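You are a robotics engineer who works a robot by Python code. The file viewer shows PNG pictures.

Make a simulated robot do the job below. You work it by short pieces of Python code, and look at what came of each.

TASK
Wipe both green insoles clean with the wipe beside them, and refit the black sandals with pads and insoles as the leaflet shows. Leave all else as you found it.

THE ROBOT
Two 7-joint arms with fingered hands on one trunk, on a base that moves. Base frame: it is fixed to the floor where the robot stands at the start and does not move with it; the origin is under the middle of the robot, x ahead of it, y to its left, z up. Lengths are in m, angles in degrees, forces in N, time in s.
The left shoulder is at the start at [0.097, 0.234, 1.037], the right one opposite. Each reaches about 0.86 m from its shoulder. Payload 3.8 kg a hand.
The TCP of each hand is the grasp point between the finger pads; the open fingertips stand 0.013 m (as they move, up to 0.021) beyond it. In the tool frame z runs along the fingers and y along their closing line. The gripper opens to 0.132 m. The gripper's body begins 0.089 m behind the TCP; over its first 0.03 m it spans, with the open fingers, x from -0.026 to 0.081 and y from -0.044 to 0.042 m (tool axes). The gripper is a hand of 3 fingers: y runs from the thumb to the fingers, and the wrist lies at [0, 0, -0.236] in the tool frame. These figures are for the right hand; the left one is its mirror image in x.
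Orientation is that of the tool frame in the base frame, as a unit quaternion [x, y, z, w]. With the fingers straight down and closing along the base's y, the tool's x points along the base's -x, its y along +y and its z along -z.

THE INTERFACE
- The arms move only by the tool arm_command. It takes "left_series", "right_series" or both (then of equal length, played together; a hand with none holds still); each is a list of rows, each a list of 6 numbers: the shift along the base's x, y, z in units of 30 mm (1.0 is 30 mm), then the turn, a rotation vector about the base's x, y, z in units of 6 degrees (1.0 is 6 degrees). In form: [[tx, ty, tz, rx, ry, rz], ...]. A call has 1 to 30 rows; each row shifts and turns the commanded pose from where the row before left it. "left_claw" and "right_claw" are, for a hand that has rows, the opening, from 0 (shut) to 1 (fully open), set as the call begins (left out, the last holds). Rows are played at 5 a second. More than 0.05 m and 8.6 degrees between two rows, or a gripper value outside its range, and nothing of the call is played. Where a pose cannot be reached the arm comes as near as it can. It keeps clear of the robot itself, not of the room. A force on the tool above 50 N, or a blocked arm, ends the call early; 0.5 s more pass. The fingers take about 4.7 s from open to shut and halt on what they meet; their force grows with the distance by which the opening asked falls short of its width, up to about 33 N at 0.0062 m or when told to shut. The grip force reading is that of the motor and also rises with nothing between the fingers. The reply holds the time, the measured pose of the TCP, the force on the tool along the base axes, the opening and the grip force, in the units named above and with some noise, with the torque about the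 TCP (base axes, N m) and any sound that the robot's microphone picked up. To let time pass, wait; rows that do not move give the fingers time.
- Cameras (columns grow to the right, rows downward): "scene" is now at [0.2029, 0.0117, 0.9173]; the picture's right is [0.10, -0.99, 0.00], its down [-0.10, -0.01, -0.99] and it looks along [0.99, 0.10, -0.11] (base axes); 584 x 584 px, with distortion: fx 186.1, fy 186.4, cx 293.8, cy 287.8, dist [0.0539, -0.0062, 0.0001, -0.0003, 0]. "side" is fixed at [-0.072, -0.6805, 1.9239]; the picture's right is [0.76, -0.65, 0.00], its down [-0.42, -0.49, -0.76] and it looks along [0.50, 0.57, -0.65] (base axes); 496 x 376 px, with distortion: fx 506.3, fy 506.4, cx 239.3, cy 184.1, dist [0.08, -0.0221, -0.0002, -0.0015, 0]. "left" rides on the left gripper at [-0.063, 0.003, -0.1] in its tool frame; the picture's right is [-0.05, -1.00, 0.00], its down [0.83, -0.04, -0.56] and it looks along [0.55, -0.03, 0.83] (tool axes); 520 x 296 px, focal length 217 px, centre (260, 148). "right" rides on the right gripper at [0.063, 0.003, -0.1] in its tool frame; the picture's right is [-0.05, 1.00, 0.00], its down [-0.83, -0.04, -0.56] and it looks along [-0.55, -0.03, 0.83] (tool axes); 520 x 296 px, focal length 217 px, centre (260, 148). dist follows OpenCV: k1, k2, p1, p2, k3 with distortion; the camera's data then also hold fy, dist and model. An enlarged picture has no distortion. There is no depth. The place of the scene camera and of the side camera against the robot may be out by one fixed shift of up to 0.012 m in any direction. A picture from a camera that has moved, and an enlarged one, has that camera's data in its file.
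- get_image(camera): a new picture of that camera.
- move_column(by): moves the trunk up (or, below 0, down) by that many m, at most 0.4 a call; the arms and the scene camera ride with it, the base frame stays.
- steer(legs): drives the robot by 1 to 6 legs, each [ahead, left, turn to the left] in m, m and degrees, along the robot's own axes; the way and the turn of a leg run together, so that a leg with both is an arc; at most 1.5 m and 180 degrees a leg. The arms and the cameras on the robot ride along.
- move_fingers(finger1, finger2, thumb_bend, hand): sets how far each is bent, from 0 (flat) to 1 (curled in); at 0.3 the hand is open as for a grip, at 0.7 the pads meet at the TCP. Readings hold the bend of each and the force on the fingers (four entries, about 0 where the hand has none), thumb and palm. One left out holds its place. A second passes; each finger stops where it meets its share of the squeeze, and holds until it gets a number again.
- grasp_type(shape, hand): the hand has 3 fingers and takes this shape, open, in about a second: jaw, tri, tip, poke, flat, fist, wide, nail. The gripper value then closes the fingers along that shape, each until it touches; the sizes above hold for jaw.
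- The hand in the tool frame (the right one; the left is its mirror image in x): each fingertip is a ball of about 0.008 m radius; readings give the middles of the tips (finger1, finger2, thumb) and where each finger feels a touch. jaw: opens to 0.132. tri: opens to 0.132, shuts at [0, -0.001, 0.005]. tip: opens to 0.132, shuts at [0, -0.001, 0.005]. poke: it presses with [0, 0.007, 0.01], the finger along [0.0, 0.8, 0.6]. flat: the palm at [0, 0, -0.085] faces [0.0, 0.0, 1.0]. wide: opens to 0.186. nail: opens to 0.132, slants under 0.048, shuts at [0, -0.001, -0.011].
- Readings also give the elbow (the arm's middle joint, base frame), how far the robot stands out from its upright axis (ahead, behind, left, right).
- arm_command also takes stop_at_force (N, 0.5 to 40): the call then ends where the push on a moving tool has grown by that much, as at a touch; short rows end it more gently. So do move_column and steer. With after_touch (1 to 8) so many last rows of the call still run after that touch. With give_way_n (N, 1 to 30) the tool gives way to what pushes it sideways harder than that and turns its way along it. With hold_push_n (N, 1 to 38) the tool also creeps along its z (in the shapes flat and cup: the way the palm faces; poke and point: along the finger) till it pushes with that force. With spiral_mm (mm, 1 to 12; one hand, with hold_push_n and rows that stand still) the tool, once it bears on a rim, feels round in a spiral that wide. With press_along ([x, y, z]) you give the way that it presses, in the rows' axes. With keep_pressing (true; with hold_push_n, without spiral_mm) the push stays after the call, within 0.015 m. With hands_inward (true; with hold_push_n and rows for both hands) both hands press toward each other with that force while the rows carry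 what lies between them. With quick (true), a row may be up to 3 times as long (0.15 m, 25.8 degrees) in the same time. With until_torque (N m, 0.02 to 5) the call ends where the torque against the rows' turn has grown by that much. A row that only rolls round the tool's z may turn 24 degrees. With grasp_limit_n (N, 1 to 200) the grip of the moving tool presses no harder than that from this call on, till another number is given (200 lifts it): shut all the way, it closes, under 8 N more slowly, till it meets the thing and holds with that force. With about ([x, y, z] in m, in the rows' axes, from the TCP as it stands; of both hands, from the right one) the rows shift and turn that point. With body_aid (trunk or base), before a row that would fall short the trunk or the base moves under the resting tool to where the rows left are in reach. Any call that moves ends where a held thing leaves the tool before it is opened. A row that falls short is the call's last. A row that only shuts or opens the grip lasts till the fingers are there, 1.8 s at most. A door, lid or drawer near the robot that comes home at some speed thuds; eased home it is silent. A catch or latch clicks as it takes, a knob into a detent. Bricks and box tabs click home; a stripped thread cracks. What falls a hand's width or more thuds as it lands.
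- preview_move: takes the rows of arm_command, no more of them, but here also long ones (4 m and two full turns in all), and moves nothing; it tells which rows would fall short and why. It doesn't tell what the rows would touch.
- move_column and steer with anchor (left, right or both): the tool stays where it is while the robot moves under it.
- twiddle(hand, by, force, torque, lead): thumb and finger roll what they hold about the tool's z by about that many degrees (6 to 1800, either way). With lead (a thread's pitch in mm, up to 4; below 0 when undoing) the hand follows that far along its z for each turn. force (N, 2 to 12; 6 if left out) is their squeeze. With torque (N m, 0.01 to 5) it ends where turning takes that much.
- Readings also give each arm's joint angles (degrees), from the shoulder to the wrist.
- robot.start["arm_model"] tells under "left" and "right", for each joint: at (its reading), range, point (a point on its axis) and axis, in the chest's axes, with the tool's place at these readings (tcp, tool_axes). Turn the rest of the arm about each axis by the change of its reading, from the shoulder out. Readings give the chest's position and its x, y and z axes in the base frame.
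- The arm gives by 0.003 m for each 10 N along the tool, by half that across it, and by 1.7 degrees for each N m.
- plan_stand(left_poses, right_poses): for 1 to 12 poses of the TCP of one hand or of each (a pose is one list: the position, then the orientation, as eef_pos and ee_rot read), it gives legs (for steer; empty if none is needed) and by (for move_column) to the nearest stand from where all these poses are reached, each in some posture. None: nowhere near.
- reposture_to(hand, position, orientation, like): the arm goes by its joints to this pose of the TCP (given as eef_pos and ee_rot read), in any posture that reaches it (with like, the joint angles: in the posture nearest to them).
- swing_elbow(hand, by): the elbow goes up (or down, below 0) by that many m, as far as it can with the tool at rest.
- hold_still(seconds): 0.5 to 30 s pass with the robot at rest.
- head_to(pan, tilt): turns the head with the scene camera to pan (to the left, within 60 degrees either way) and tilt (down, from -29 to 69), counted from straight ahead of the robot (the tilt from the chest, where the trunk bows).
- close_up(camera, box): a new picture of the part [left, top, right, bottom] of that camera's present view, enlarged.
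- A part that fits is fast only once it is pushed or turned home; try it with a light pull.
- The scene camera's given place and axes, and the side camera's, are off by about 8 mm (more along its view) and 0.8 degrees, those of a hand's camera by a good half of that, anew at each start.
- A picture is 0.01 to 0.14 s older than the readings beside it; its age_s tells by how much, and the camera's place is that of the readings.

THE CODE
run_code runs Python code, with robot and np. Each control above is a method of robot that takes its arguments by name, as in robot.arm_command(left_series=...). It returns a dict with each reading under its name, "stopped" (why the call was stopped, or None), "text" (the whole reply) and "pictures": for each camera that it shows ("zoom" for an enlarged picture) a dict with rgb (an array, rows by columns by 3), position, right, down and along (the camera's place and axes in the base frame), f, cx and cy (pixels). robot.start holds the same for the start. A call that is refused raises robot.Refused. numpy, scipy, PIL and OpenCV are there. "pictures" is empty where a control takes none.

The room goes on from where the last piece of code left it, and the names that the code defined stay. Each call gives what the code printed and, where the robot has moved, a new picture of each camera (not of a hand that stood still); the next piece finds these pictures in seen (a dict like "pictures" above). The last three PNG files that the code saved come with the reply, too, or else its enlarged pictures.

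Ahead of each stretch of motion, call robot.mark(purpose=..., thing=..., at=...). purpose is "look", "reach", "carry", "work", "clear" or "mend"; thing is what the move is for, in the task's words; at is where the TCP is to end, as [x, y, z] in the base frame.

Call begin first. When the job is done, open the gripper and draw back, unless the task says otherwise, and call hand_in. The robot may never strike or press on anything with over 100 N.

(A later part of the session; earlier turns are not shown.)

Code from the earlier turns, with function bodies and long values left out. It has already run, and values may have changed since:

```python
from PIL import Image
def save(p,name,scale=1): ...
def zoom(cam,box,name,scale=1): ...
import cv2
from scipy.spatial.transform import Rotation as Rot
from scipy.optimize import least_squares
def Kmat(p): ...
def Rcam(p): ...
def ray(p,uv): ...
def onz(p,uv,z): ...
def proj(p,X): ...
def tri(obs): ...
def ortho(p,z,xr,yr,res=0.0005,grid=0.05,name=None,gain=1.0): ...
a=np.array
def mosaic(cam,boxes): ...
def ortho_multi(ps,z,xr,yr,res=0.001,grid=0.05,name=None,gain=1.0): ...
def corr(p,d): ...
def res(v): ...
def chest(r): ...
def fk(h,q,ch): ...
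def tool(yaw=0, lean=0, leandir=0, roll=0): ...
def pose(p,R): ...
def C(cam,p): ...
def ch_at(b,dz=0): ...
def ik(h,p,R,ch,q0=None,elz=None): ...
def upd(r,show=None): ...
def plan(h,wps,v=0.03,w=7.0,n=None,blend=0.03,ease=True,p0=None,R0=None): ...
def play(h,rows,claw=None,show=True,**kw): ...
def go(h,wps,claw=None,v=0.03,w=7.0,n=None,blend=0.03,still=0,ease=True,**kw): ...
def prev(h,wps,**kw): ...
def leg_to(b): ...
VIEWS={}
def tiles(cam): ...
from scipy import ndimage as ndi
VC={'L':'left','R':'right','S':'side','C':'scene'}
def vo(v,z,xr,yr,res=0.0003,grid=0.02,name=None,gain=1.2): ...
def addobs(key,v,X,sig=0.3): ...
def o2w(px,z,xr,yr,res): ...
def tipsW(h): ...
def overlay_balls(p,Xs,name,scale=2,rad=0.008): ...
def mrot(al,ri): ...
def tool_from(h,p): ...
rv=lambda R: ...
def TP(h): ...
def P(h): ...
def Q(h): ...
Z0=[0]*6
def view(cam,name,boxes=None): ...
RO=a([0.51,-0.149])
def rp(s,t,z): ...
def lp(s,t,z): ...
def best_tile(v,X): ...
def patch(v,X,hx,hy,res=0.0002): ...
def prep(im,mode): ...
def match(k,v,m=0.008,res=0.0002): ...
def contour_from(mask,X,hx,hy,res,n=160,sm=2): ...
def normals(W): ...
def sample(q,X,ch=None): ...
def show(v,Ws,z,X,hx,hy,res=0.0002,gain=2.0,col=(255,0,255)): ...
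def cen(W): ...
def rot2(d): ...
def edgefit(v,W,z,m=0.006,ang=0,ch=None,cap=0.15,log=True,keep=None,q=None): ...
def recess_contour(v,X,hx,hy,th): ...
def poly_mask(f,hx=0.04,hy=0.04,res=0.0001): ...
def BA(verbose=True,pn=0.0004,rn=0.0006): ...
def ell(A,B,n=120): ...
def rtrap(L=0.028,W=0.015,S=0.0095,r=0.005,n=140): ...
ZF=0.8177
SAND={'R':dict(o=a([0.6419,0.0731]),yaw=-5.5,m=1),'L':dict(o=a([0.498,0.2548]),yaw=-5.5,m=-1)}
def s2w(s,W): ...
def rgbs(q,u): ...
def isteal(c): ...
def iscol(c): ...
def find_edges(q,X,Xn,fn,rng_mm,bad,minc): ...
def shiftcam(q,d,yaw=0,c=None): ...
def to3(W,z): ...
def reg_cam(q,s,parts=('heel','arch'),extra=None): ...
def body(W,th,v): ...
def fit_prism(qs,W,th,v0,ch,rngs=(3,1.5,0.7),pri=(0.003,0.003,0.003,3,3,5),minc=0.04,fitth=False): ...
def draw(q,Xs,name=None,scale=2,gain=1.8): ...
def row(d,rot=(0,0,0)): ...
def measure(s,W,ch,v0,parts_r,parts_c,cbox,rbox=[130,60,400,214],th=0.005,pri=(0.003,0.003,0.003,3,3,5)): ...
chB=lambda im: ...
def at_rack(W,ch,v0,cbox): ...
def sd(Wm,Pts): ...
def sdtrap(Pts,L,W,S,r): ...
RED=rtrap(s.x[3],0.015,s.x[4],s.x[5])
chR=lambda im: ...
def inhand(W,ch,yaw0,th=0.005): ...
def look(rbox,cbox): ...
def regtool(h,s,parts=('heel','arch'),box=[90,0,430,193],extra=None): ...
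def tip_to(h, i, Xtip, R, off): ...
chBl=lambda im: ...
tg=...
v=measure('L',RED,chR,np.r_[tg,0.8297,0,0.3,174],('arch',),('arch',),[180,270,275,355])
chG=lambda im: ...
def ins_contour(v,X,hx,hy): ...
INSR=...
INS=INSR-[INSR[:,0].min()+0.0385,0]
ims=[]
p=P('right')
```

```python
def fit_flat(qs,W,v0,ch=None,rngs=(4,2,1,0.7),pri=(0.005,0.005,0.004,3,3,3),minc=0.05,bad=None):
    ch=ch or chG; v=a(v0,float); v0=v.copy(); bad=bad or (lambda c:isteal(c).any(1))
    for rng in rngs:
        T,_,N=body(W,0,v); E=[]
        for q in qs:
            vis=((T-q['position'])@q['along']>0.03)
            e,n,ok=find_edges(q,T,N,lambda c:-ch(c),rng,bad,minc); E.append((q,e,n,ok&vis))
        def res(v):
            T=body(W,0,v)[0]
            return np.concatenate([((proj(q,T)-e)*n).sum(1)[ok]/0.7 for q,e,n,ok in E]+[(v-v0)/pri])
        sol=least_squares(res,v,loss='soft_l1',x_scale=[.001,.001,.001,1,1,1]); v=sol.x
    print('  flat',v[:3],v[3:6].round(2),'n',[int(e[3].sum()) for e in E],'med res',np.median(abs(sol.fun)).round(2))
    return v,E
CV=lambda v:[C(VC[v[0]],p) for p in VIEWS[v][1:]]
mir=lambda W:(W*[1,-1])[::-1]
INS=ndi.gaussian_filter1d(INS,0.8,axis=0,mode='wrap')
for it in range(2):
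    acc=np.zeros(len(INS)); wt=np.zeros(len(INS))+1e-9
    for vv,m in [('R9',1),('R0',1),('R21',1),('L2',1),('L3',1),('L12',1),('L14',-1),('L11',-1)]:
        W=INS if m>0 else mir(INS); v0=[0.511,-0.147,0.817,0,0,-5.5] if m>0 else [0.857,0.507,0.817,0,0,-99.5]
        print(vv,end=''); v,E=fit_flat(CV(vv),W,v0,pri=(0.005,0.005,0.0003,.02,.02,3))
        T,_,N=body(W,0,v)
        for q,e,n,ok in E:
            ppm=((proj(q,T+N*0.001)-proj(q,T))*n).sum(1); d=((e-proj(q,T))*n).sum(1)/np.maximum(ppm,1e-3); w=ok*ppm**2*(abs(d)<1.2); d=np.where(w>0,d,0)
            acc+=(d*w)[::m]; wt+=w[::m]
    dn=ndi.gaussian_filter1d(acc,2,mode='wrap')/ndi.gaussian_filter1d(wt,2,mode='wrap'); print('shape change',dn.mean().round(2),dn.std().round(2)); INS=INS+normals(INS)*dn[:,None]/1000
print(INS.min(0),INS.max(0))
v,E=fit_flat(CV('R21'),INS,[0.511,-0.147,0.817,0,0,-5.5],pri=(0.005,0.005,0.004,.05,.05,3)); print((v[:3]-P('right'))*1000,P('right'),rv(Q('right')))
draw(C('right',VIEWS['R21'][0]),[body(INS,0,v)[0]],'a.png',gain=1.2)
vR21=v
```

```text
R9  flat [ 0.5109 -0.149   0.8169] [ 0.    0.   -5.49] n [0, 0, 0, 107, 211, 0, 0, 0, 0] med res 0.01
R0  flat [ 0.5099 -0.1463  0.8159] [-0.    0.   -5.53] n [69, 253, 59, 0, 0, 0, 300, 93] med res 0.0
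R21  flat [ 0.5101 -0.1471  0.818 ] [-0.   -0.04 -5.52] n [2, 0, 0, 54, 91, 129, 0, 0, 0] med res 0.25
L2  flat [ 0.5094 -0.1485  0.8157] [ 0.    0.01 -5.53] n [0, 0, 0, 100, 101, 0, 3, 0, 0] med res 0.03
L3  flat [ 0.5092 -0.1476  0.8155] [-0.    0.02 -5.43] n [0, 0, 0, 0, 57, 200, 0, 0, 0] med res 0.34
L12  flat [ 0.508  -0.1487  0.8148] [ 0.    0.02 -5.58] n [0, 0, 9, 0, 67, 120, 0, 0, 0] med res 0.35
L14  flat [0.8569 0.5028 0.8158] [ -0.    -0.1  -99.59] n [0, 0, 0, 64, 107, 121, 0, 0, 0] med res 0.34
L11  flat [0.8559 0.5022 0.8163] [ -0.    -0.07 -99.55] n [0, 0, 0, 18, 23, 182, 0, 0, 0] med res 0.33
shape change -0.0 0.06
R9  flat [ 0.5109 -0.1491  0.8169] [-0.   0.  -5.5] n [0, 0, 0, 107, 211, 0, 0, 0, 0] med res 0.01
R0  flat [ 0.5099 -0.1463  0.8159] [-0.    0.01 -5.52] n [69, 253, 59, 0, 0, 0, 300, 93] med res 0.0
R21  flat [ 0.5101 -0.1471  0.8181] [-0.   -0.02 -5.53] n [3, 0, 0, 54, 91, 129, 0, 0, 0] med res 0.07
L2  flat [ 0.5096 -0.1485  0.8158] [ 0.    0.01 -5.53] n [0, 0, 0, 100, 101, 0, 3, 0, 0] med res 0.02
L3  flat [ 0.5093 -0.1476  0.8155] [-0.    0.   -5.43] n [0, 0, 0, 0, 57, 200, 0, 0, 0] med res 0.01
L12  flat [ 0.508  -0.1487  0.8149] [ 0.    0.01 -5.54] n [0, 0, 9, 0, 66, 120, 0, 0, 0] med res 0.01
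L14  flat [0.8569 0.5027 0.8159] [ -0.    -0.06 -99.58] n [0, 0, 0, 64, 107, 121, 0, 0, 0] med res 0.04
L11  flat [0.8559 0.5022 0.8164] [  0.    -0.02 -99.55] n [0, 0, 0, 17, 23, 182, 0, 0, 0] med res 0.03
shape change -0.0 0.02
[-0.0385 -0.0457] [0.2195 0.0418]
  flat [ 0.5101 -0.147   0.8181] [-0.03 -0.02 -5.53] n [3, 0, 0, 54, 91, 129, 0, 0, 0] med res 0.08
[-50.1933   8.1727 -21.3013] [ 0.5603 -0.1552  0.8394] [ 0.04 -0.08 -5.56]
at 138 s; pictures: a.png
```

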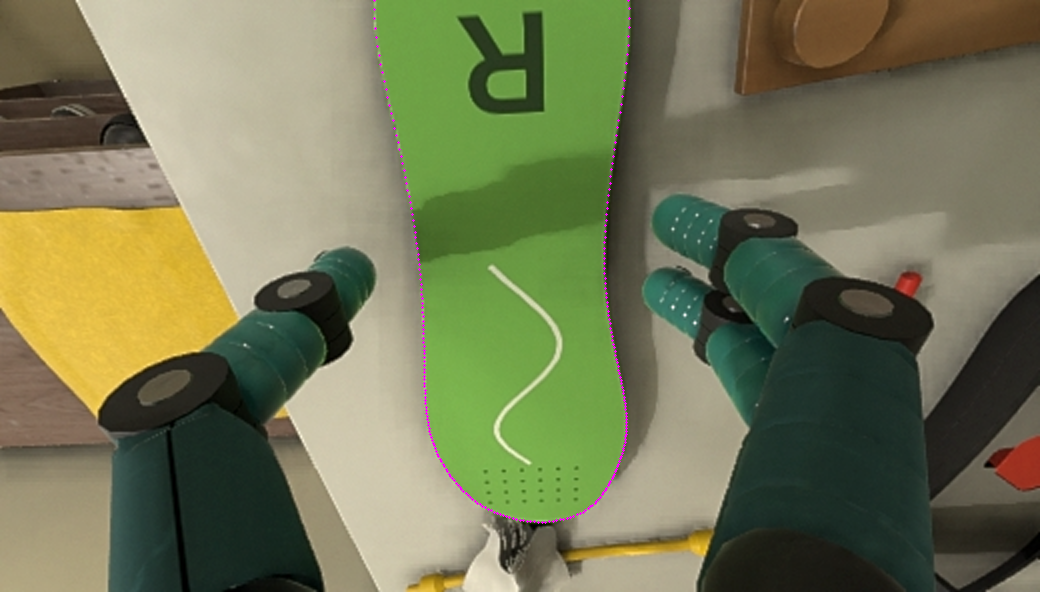

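```python
view('side','S21',[[230,195,315,259],[157,187,243,252]])
def rim_curves(s,pr):
    dx,dy,dyaw,c,w,zr,zt=pr; W=INS@rot2(dyaw).T+[dx,dy]; N=normals(W)
    I=s2w(s,W+N*c); O=s2w(s,W+N*(c+w)); Nw=to3(normals(I),0)
    return [(to3(I,zr),-Nw),(to3(I,ZF),-Nw),(to3(O,zr),Nw),(to3(O,zt),Nw)]
def rim_edges(q,s,pr,rng):
    out=[]
    for j,(X,N) in enumerate(rim_curves(s,pr)):
        e,n,ok=find_edges(q,X,N,lambda c:np.sqrt(c.mean(-1)+2),rng,lambda c:iscol(c).any(1),0.6)
        f=((q['position']-X)*N).sum(1)/np.linalg.norm(q['position']-X,axis=1)
        xl=((X[:,:2]-SAND[s]['o'])@rot2(-SAND[s]['yaw']).T)[:,0]
        ok&=((f<-0.03) if j in (0,2) else (f>0.03))&((xl<0.1)|(xl>0.165)); out.append((e,n,ok))
    return out
def regview(vv,s,ti):
    qs=CV(vv); q0=C(VC[vv[0]],VIEWS[vv][ti]) if ti is not None else best_tile(vv,to3(s2w(s,a([[-0.02,0],[0.09,0]])),ZF))
    q,_=reg_cam(q0,s); out=[]
    for p in qs:
        p=dict(p); p.update({k:q[k] for k in ('position','right','down','along')}); out.append(p)
    return out
SAND['L']['yaw']=-5.0
RV=[(q,'R') for q in regview('L13','R',None)+regview('R20','R',None)+regview('R16','R',2)[1:]+regview('C9','R',3)[2:3]+regview('S21','R',1)[:1]]+[(q,'L') for q in regview('S14','L',1)[:1]+regview('L0','L',None)]
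pr=a([0,0.001,0,0.001,0.005,0.8222,0.80])
for rng in (2.5,1.5,0.8):
    EE=[rim_edges(q,s,pr,rng) for q,s in RV]
    def res(pr):
        cur={s:rim_curves(s,pr) for s in 'RL'}
        return np.concatenate([((proj(q,cur[s][j][0])-e)*n).sum(1)[ok]/0.7 for (q,s),E in zip(RV,EE) for j,(e,n,ok) in enumerate(E) if ok.any()])
    sol=least_squares(res,pr,loss='cauchy',x_scale=[.001,.001,1,.001,.001,.001,.001]); pr=sol.x; print(pr,len(sol.fun),np.median(abs(sol.fun)))
RIM=pr
q=regview('C9','R',3)[2]; draw(q,[c[0] for c in rim_curves('R',RIM)[::2]],'a.png')
q2=regview('S21','R',1)[0]; draw(q2,[c[0] for c in rim_curves('R',RIM)[::2]],'b.png')
# strap's rear face, rectified on the plane x=0.107 of the sandal
ys=np.arange(0.07,-0.07,-0.0002); zs=np.arange(0.875,0.80,-0.0002); Zg,Yg=np.meshgrid(zs,ys,indexing='ij')
XY=np.stack([np.full_like(Yg,0.107),Yg],-1)@rot2(-5.5).T+SAND['R']['o']; im=np.clip(rgbs(q,proj(q,np.concatenate([XY,Zg[...,None]],-1)))*2.5,0,255).astype('uint8').copy()
for z in np.arange(0.81,0.875,0.01): cv2.line(im,(0,int((0.875-z)/0.0002)),(700,int((0.875-z)/0.0002)),(255,255,0),1); cv2.putText(im,'%.2f'%z,(0,int((0.875-z)/0.0002)),0,0.4,(255,255,255),1)
for y in (-0.044,0.044): cv2.line(im,(int((0.07-y)/0.0002),0),(int((0.07-y)/0.0002),400),(0,255,0),1)
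Image.fromarray(im).save('c.png')
```

```text
cam shift [0.17 1.   0.71] yaw -0.09 n [160, 160] med res 0.35
  cam shift [-0.38  0.15  0.  ] yaw 0.01 n [47, 20] med res 0.37
  cam shift [-0.   -0.67 -1.93] yaw -0.11 n [60, 151] med res 0.35
  cam shift [-0.12  0.01 -0.31] yaw -0.13 n [143, 160] med res 0.24
  cam shift [-0.05 -0.02  0.22] yaw -0.11 n [46, 41] med res 0.42
  cam shift [-1.68 -2.58  3.18] yaw 0.06 n [155, 157] med res 0.35
  cam shift [0.66 0.77 1.39] yaw 0.06 n [160, 160] med res 0.34
[0.0016 0.0017 0.4781 0.0014 0.0048 0.8227 0.8001] 2534 0.37737351742150327
[0.0016 0.0017 0.4908 0.0014 0.0048 0.8227 0.8001] 2550 0.3793116525765258
[0.0016 0.0017 0.4876 0.0014 0.0048 0.8227 0.8001] 2546 0.3586736566832697
  cam shift [-0.12  0.01 -0.31] yaw -0.13 n [143, 160] med res 0.24
  cam shift [-0.05 -0.02  0.22] yaw -0.11 n [46, 41] med res 0.42
at 138 s; pictures: a.png, b.png, c.png
```

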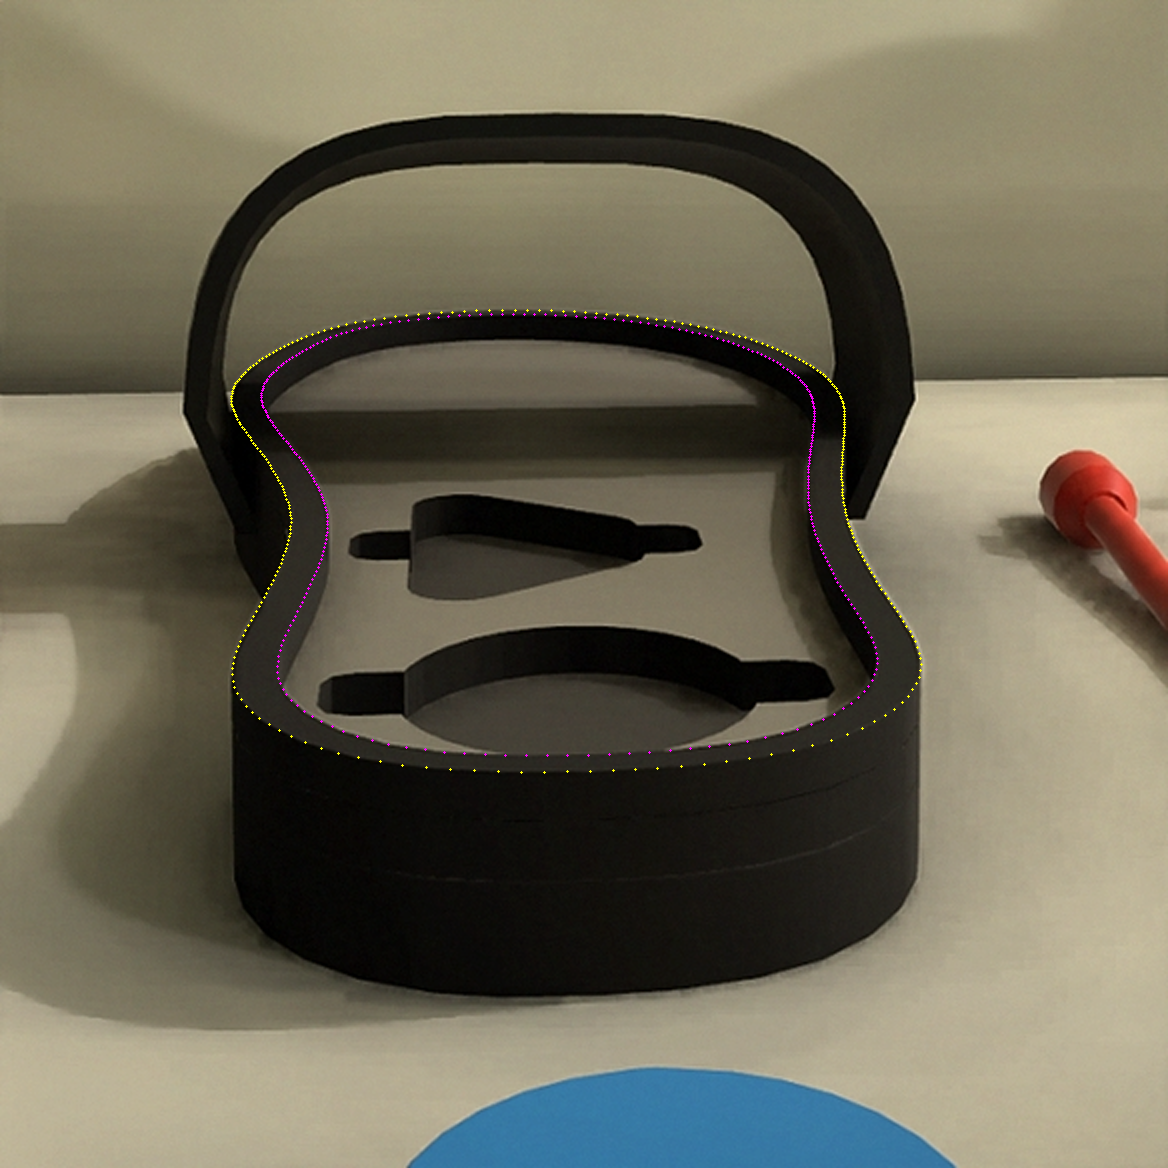

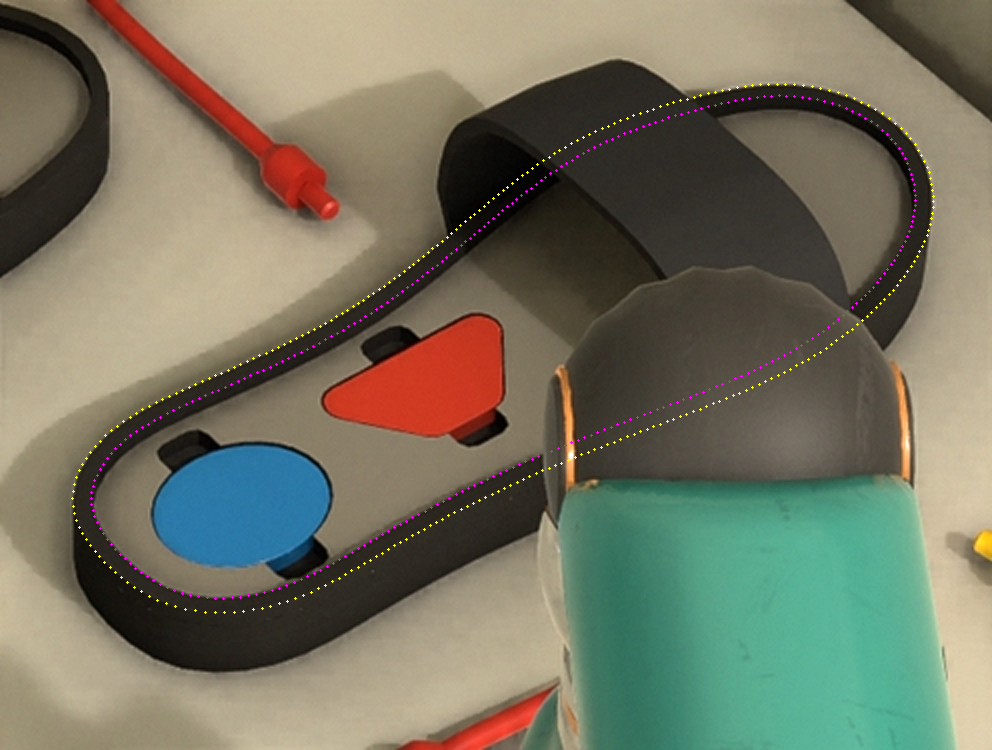

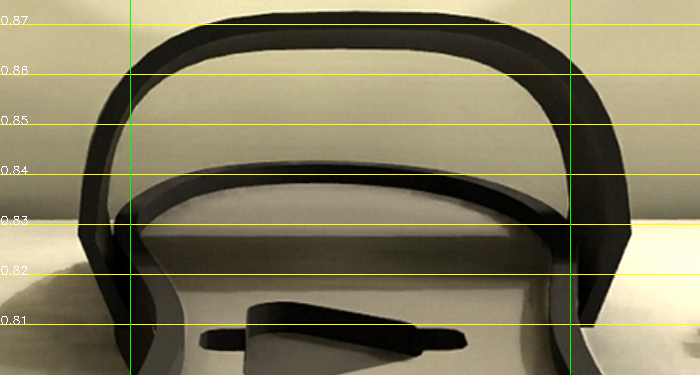

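```python
d=a([0,0,-0.0178])
r=play('right',[row(d*0.3),row(d*0.3),row(d*0.25),row(d*0.15)])
r=play('right',[Z0]*2,claw=0.36,grasp_limit_n=8)
print(r['right_fingertips'],r.get('right_touch'))
BOXI=[[150,0,370,125],[170,90,350,192],[185,180,335,265]]
def ins_inhand(h,W,name='c.png',pri=(0.005,0.005,0.004,3,3,3),v0=None):
    qs=[C(h,p) for p in mosaic(h,BOXI)]; yaw=rv(Q(h))[2] if h=='right' else np.degrees(np.arctan2(*Q(h).apply([1,0,0])[1::-1]))
    m=1 if h=='right' else -1
    if v0 is None: v0=np.r_[P(h)+np.r_[rot2(yaw)@[-0.0507,0.0033*m],-0.003],0,0,yaw]
    v,E=fit_flat(qs,W,v0,pri=pri,rngs=(6,4,2,1,0.7)); print('  origin - tcp',(rot2(-yaw)@(v[:2]-P(h)[:2]))*1000,(v[2]-P(h)[2])*1000,'tool yaw',yaw)
    draw(C(h,robot.get_image(camera=h)['pictures'][h]),[body(W,0,v)[0]],name,gain=1.2); return v
v=ins_inhand('right',INS)
ff=r['right_finger forces']
if min(ff[0],ff[1],ff[4])>1.5:
    robot.mark(purpose='carry',thing='right insole into the right sandal',at=[0.694,0.067,0.836])
    r=play('right',[row([0,0,z]) for z in (0.003,0.006,0.008,0.008,0.005)])
    v=ins_inhand('right',INS)
    zoom('scene',[430,230,584,360],'a.png',1.5)
```

```text
right t 139.2 pos [0.5607, -0.1553, 0.8217] rv [ 0.   0.  -5.6] F [0.0, -0.2, 0.0] w 0.0779 ff [0.0, 0.1, 0.0, 0.0, 0.0, 0.0] stop None
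   > right joints allow a turn about the tool's z of: [200.0, -130.0]
right t 140.4 pos [0.5606, -0.1554, 0.8221] rv [ 0.  -0.1 -5.6] F [0.2, 0.4, 0.5] w 0.0575 ff [3.5, 3.5, 0.0, 0.0, 6.8, 0.1] stop None
   > right joints allow a turn about the tool's z of: [200.0, -130.0]
[[0.0118, 0.0356, 0.0046], [-0.0118, 0.0373, 0.0048], [0.0004, -0.0378, 0.0038]] [[0.0122, 0.0299, 0.0056], [-0.0127, 0.0311, 0.0057], [-0.0002, -0.0305, 0.0058]]
  flat [ 0.5107 -0.1469  0.8179] [ 0.46  0.02 -5.58] n [53, 56, 108] med res 0.02
  origin - tcp [-51.2241   3.3407] -5.5856639442800615 tool yaw -5.58
right t 141.8 pos [0.5615, -0.1559, 0.8521] rv [ 0.   0.  -5.6] F [0.5, 0.2, -1.2] w 0.0568 ff [3.6, 3.3, 0.0, 0.0, 6.5, 0.0] stop None
   > right joints allow a turn about the tool's z of: [200.0, -130.0]
  flat [ 0.5106 -0.1461  0.85  ] [ 0.88  2.2  -5.59] n [53, 59, 121] med res 0.08
  origin - tcp [-51.1465   3.0345] -4.063582190402704 tool yaw -5.56
at 142 s; pictures: scene, right, side, c.png, a.png
```

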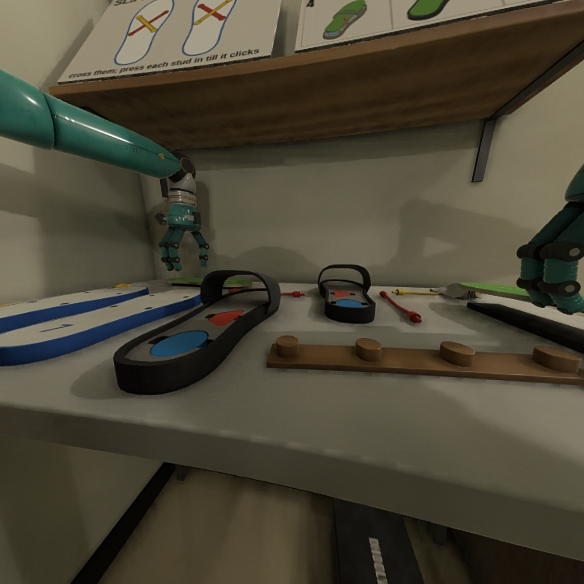

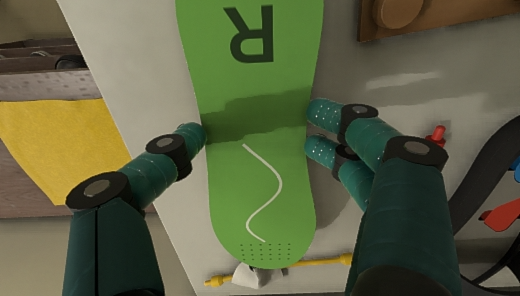

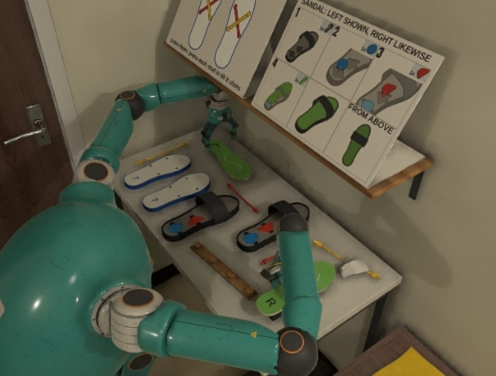

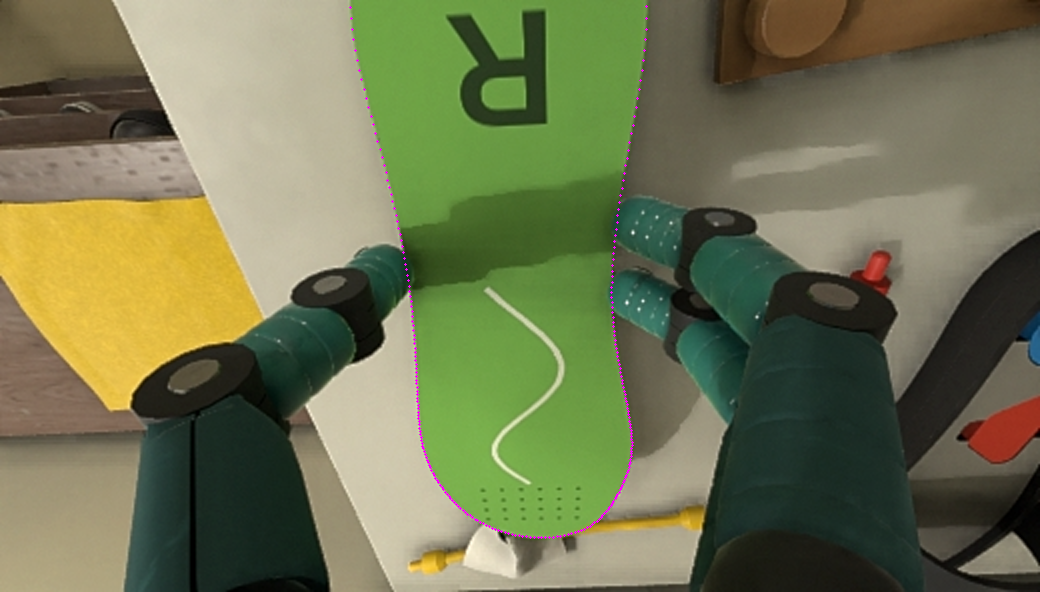

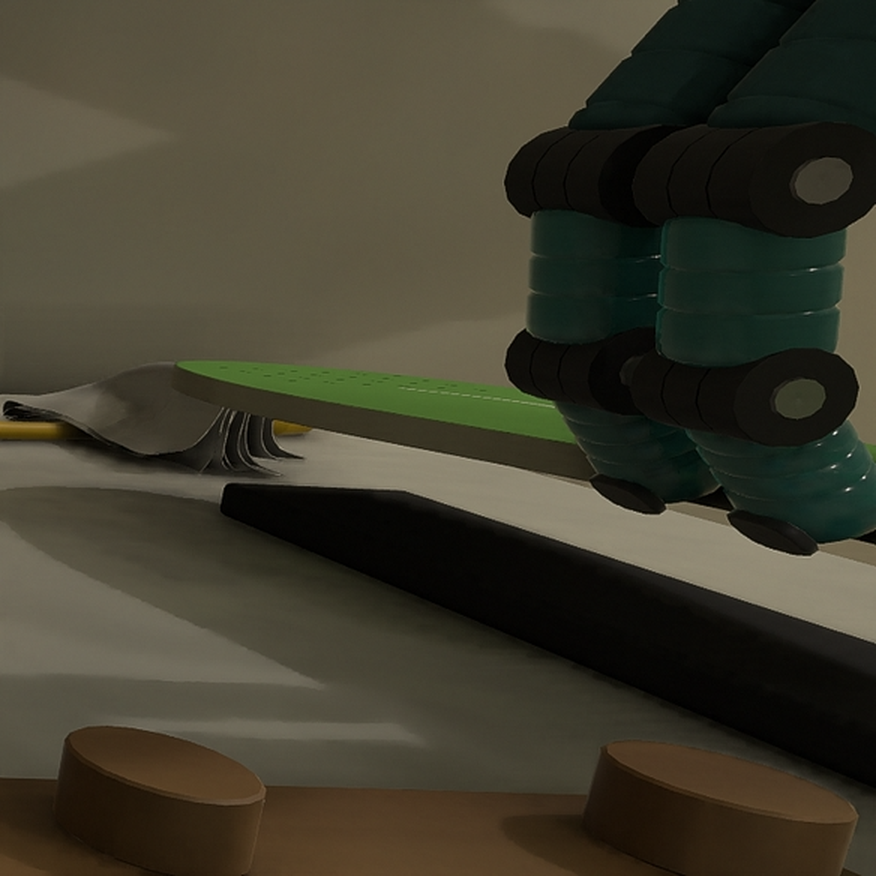

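```python
r=go('right',[(np.r_[s2w('R',[-0.078,-0.002]),0.854],tool(-5))],v=0.022)
v=ins_inhand('right',INS)
def w2s(s,X): S=SAND[s]; return ((a(X)[...,:2]-S['o'])@rot2(-S['yaw']).T)
T=body(INS,0,v)[0]; print('toe',T[INS[:,0].argmax()],w2s('R',T[INS[:,0].argmax()]),w2s('R',T).min(0),w2s('R',T).max(0))
zoom('scene',[280,230,420,360],'a.png',1.6)
```

```text
right t 144.9 pos [0.5666, 0.0788, 0.8512] rv [-0.1  0.1 -5.2] F [-0.8, -0.3, -0.9] w 0.0568 ff [3.5, 3.4, 0.0, 0.0, 6.4, 0.0] stop None
   > right joints allow a turn about the tool's z of: [180.0, -160.0]
  flat [0.5148 0.0864 0.8491] [ 0.67  2.4  -5.04] n [53, 59, 122] med res 0.19
  origin - tcp [-51.1507   2.9885] -3.8374711156554664 tool yaw -5.01
toe [0.7334 0.0692 0.84  ] [0.0915 0.0049] [-0.1662 -0.0435] [0.0915 0.0441]
at 145 s; pictures: scene, right, side, c.png, a.png
```

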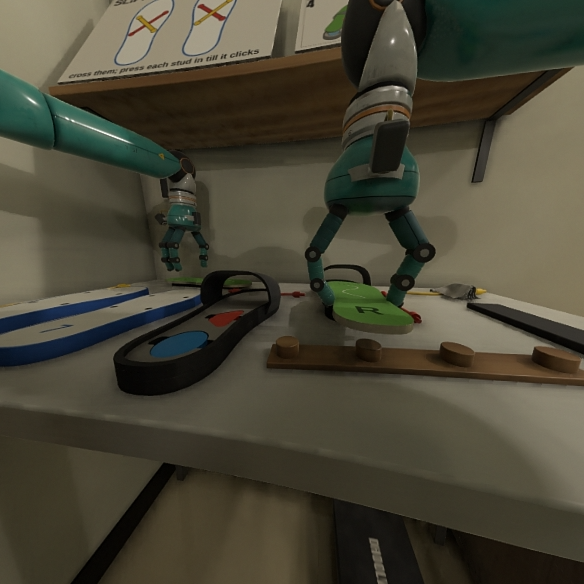

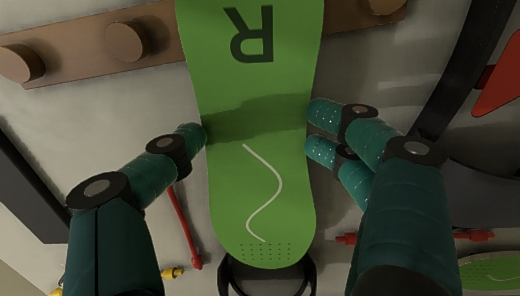

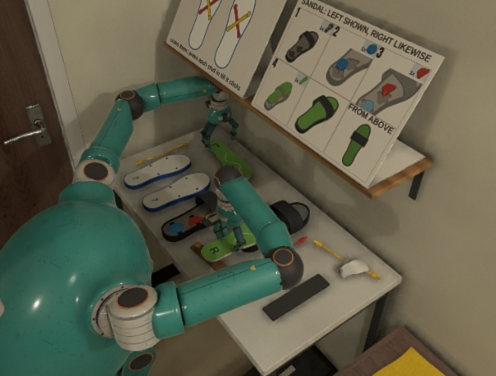

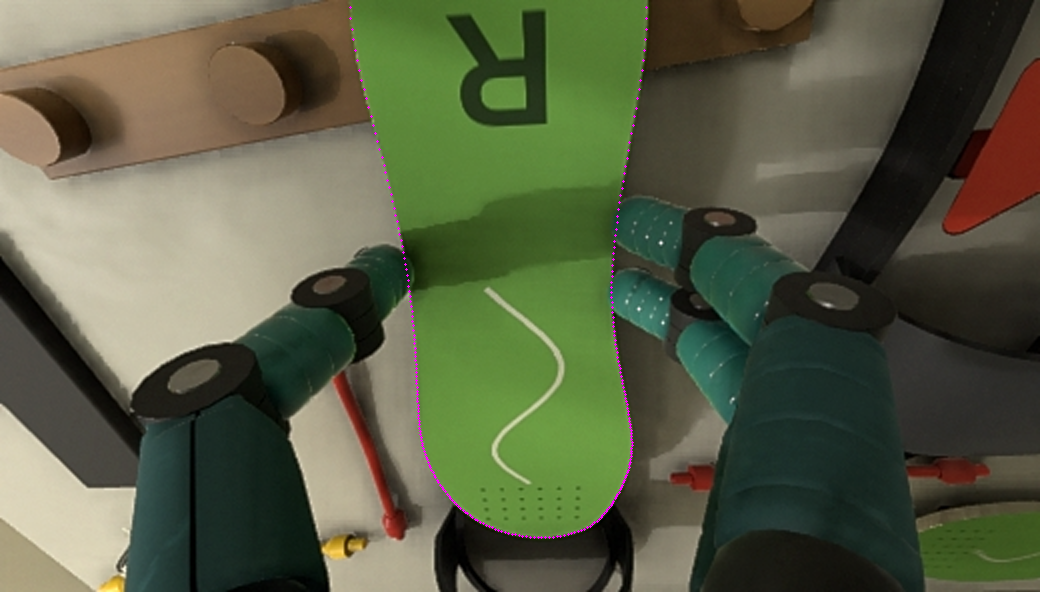

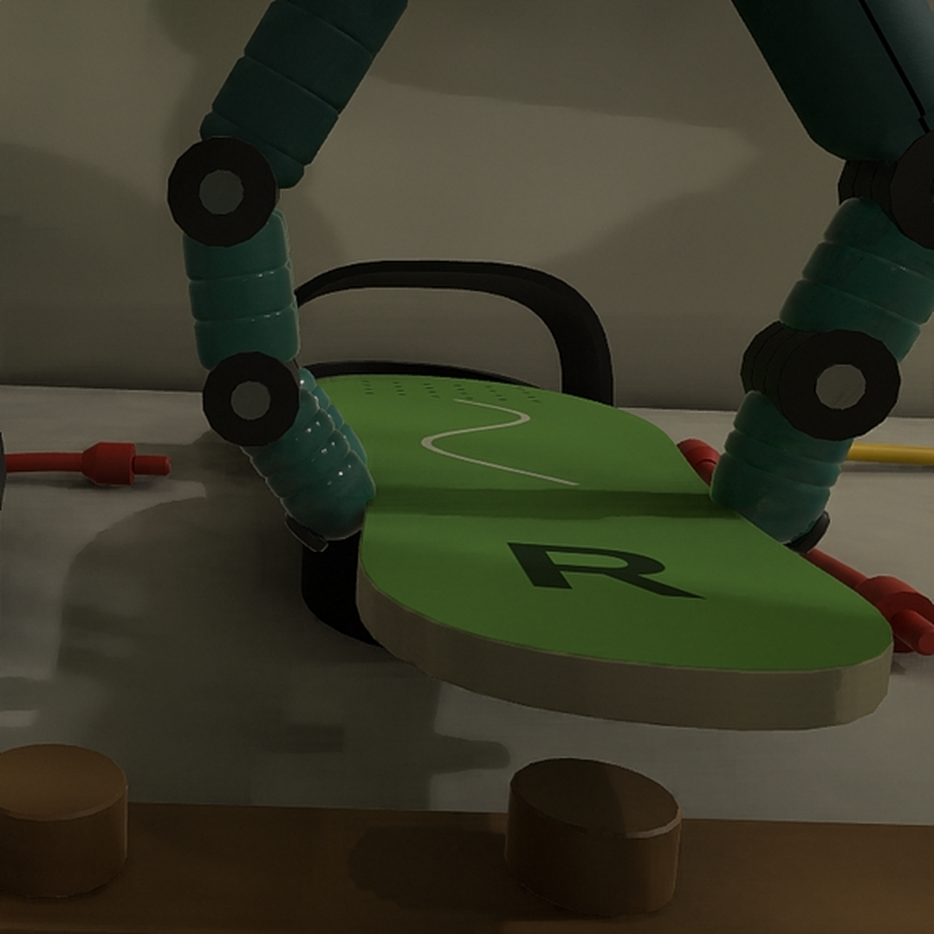

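```python
d=np.r_[rot2(-5.5)@[0.1285,0.0],-0.005]
r=go('right',[(P('right')+d,None)],v=0.012)
def reg_rim(qs,s,vi,W,which=(2,3),pri=0.001):
    c=np.r_[s2w(s,[0.05,0]),ZF]; v=np.zeros(4); cur=rim_curves(s,RIM)
    Ti,Bi,_=body(W+normals(W)*0.0015,0.0065,vi)
    for rng in (3,1.5,0.8):
        E=[]
        for q in qs:
            qq=shiftcam(q,v[:3],v[3],c); ee=rim_edges(qq,s,RIM,rng)
            m=np.zeros(q['rgb'].shape[:2],'uint8')
            for X in (Ti,(Ti+Bi)/2,Bi): cv2.fillPoly(m,[np.clip(proj(q,X),-5000,5000).round().astype('int32')],1)
            for j in which:
                e,n,ok=ee[j]; ii=np.clip(e.astype(int),0,[m.shape[1]-1,m.shape[0]-1]); E.append((q,j,e,n,ok&(m[ii[:,1],ii[:,0]]==0)))
        def res(v): return np.concatenate([((proj(shiftcam(q,v[:3],v[3],c),cur[j][0])-e)*n).sum(1)[ok]/0.7 for q,j,e,n,ok in E]+[v[:3]/pri,[v[3]/0.2]])
        sol=least_squares(res,v,loss='cauchy',x_scale=[.001,.001,.001,1]); v=sol.x
    print('  cam shift',(v[:3]*1000).round(2),'yaw',round(v[3],2),'n',[int(e[4].sum()) for e in E],'med res',np.median(abs(sol.fun)).round(2))
    return [shiftcam(q,v[:3],v[3],c) for q in qs],v
def ins_target(s):
    m=SAND[s]['m']; return np.r_[s2w(s,RIM[:2]),SAND[s]['yaw']+m*RIM[2]]
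def ins_measure(h,s,cboxes,sboxes,v0=None):
    W=INS if s=='R' else mir(INS)
    vi=ins_inhand(h,W,'c.png',v0=v0)
    qh,sh=reg_rim([C(h,p) for p in mosaic(h,BOXI)],s,vi,W)
    vh,_=fit_flat(qh,W,np.r_[vi[:3]+sh[:3],vi[3:]])
    qc,_=reg_rim([C('scene',p) for p in mosaic('scene',cboxes)],s,vh,W)
    qs,_=reg_rim([shiftcam(C('side',p),SSH[s]) for p in mosaic('side',sboxes)],s,vh,W)
    tg=ins_target(s)
    for nm,qq in [('hand',qh),('scene+side',qc+qs),('all',qh+qc+qs)]:
        v,_=fit_flat(qq,W,vh,rngs=(2.5,1.5,0.8)); e=[]
        for x in (-0.038,0.05,0.219):
            X=Rot.from_euler('xyz',v[3:6],degrees=True).apply([x,0,-0.003])+v[:3]; e.append(np.r_[rot2(-tg[2])@(X[:2]-tg[:2])-[x,0],X[2]-0.003-ZF]*1000)
        print(nm,'heel/grip/toe error mm',a(e).round(2).tolist(),'yaw err',round(v[5]-tg[2],2))
    cur=rim_curves(s,RIM); Xs=[cur[2][0],body(W,0,v)[0],cur[3][0]]
    full=dict(C(h,robot.get_image(camera=h)['pictures'][h])); full.update({k:qh[0][k] for k in ('position','right','down','along')})
    draw(full,Xs[:2],'a.png'); draw(qc[0],Xs,'b.png',1.6); draw(qs[0],Xs,'c.png')
    return v,a(e)
SSH={'R':a([0,0,0.]),'L':a([-0.0017,-0.0026,0.0032])}
v,e=ins_measure('right','R',[[305,255,390,335]],[[230,195,315,259]])
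```

```text
right t 148.0 pos [0.6922, 0.0657, 0.8464] rv [-0.1  0.1 -5. ] F [0.1, 0.2, -0.1] w 0.0568 ff [3.6, 3.3, 0.1, 0.1, 6.5, 0.0] stop None
   > right joints allow a turn about the tool's z of: [200.0, -140.0]
  flat [0.6389 0.0738 0.8443] [ 1.08  2.67 -5.01] n [51, 57, 54] med res 0.24
  origin - tcp [-51.7148   3.0527] -3.5342755134194492 tool yaw -4.95
  cam shift [ 0.8  -1.28 -0.29] yaw -0.08 n [24, 0, 13, 0, 1, 0] med res 0.26
  flat [0.6397 0.0726 0.844 ] [ 1.22  2.59 -5.08] n [51, 57, 55] med res 0.23
  cam shift [-1.3  -0.72 -0.04] yaw -0.09 n [35, 61] med res 0.18
  cam shift [-1.32 -1.1   1.94] yaw -0.29 n [14, 34] med res 0.31
  flat [0.6397 0.0726 0.8441] [ 1.33  2.62 -5.08] n [52, 57, 57] med res 0.19
hand heel/grip/toe error mm [[-3.84, -2.28, 22.1], [-3.94, -2.38, 18.09], [-4.11, -2.57, 10.37]] yaw err -0.07
  flat [0.6404 0.073  0.8433] [ 0.95  2.44 -5.14] n [167, 145] med res 0.37
scene+side heel/grip/toe error mm [[-3.2, -1.73, 21.26], [-3.28, -1.92, 17.52], [-3.43, -2.28, 10.33]] yaw err -0.12
  flat [0.64   0.0727 0.8434] [ 0.84  2.45 -5.11] n [53, 58, 56, 160, 146] med res 0.57
all heel/grip/toe error mm [[-3.51, -2.12, 21.36], [-3.59, -2.27, 17.6], [-3.75, -2.57, 10.39]] yaw err -0.1
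at 148 s; pictures: scene, right, side, a.png, b.png, c.png
```

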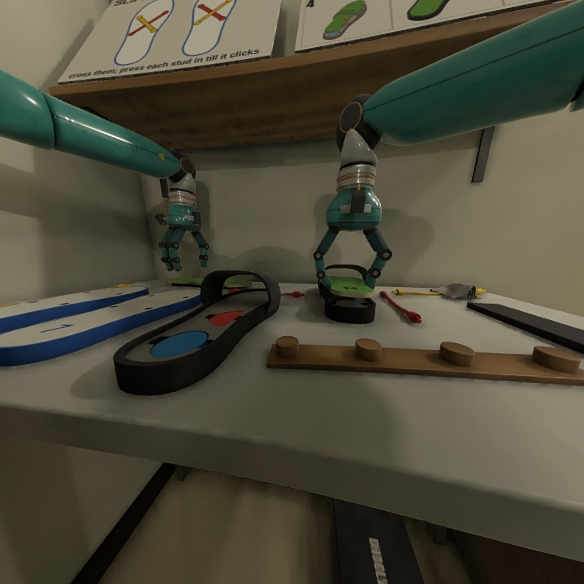

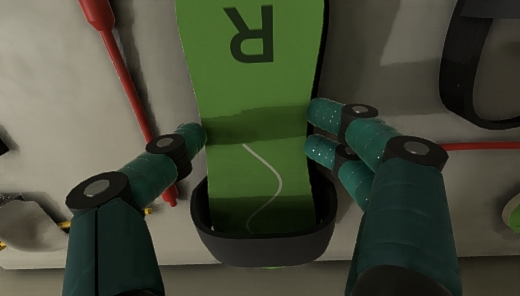

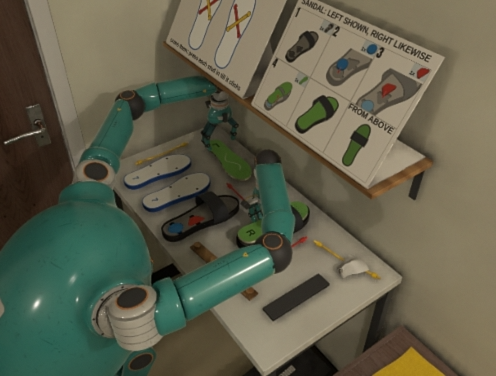

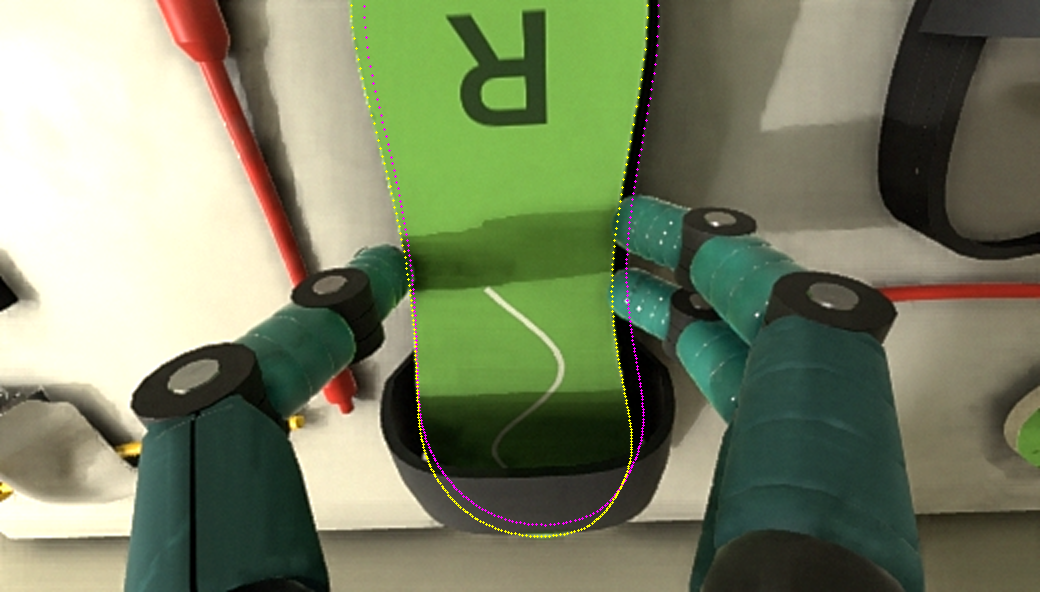

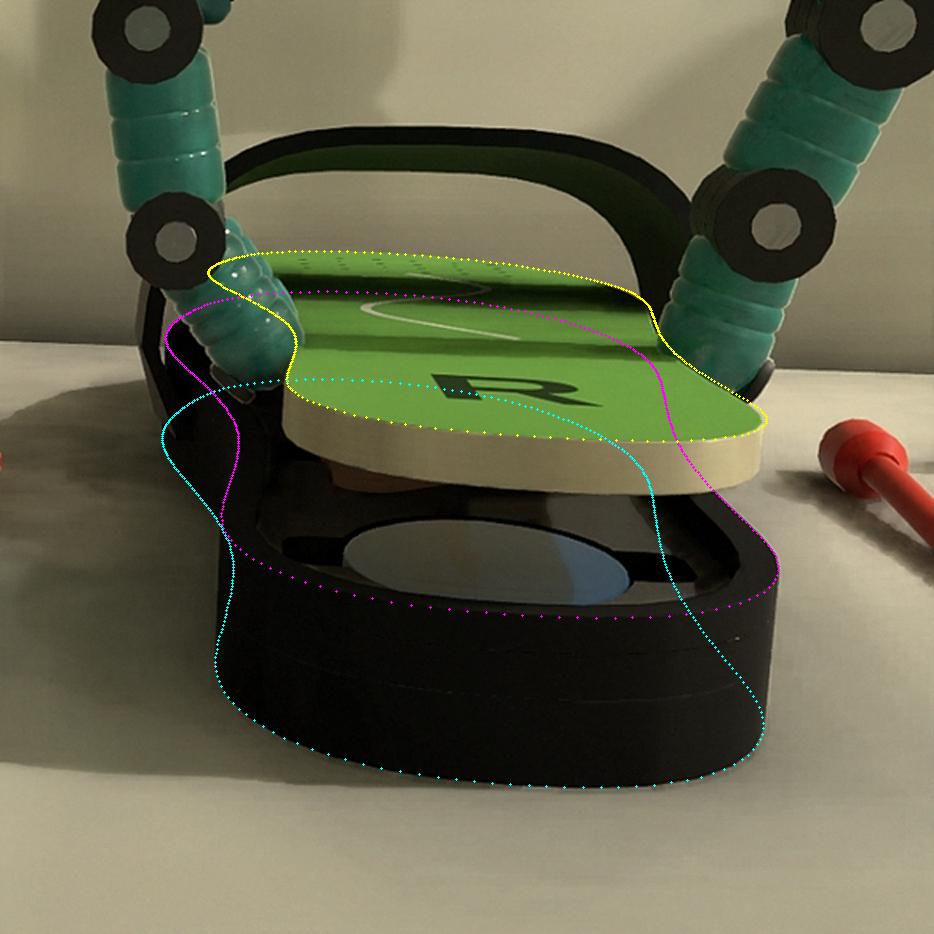

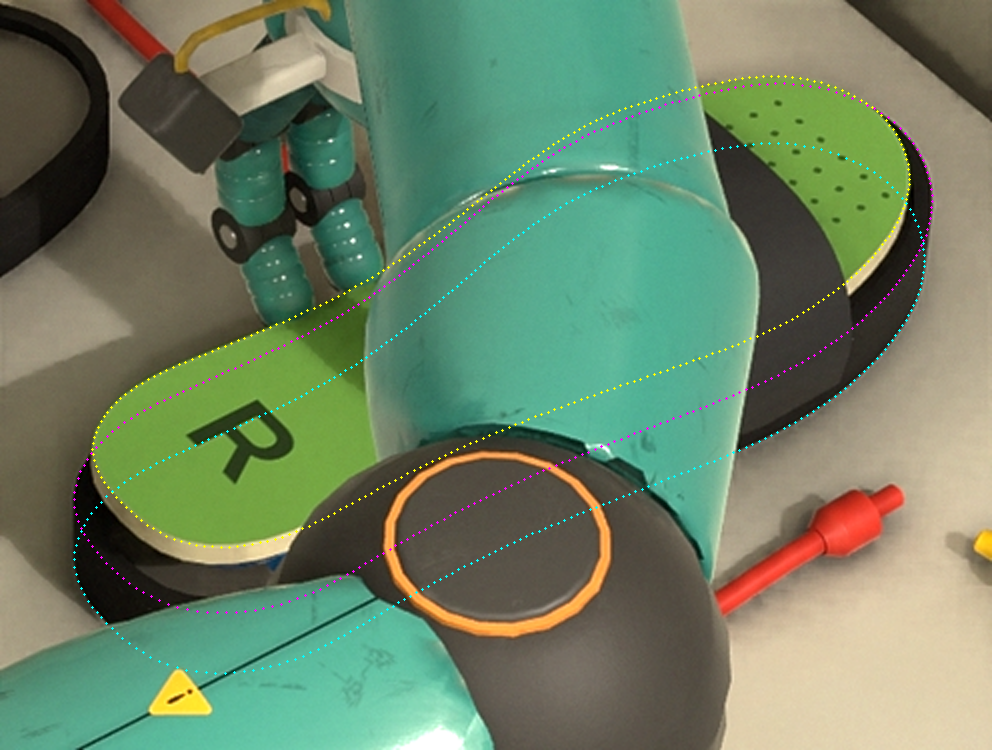

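```python
d=rot2(-5)@[0.0035,0.0022]
r=play('right',[row(np.r_[d,-0.002],[0,0,0.1]),row([0,0,-0.002]),row([0,0,-0.002]),row([0,0,-0.002]),row([0,0,-0.0012])],stop_at_force=2.5)
v,e=ins_measure('right','R',[[305,255,390,335]],[[230,195,315,259]])
```

```text
right t 149.4 pos [0.6957, 0.0668, 0.8366] rv [-0.1  0.1 -4.5] F [0.4, -0.2, 0.1] w 0.0571 ff [4.0, 4.2, 0.0, 0.1, 7.3, 0.0] stop None
   > right joints allow a turn about the tool's z of: [200.0, -140.0]
  flat [0.6445 0.0762 0.8344] [ 0.77  1.01 -4.65] n [52, 55, 70] med res 0.23
  origin - tcp [-51.5175   3.2466] -4.744605615557007 tool yaw -4.58
  cam shift [ 0.46 -2.   -2.34] yaw -0.11 n [52, 0, 37, 0, 7, 0] med res 0.14
  flat [0.645  0.0743 0.832 ] [ 0.81  1.03 -4.76] n [52, 55, 71] med res 0.22
  cam shift [-1.33 -1.86 -0.03] yaw -1.16 n [18, 51] med res 0.46
  cam shift [-0.89 -0.68  1.22] yaw -0.3 n [15, 33] med res 0.32
  flat [0.645  0.0743 0.8321] [ 0.81  1.03 -4.76] n [52, 55, 71] med res 0.22
hand heel/grip/toe error mm [[1.32, -0.36, 9.04], [1.3, 0.03, 7.46], [1.28, 0.78, 4.43]] yaw err 0.25
  flat [0.6441 0.0741 0.8327] [ 0.45  0.88 -4.99] n [182, 142] med res 0.61
scene+side heel/grip/toe error mm [[0.43, -0.5, 9.6], [0.42, -0.47, 8.25], [0.4, -0.39, 5.65]] yaw err 0.02
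  flat [0.645  0.0743 0.8324] [ 0.56  0.89 -4.75] n [50, 54, 71, 157, 144] med res 0.76
all heel/grip/toe error mm [[1.31, -0.34, 9.27], [1.3, 0.06, 7.9], [1.28, 0.85, 5.27]] yaw err 0.27
at 149 s; pictures: scene, right, side, a.png, b.png, c.png
```

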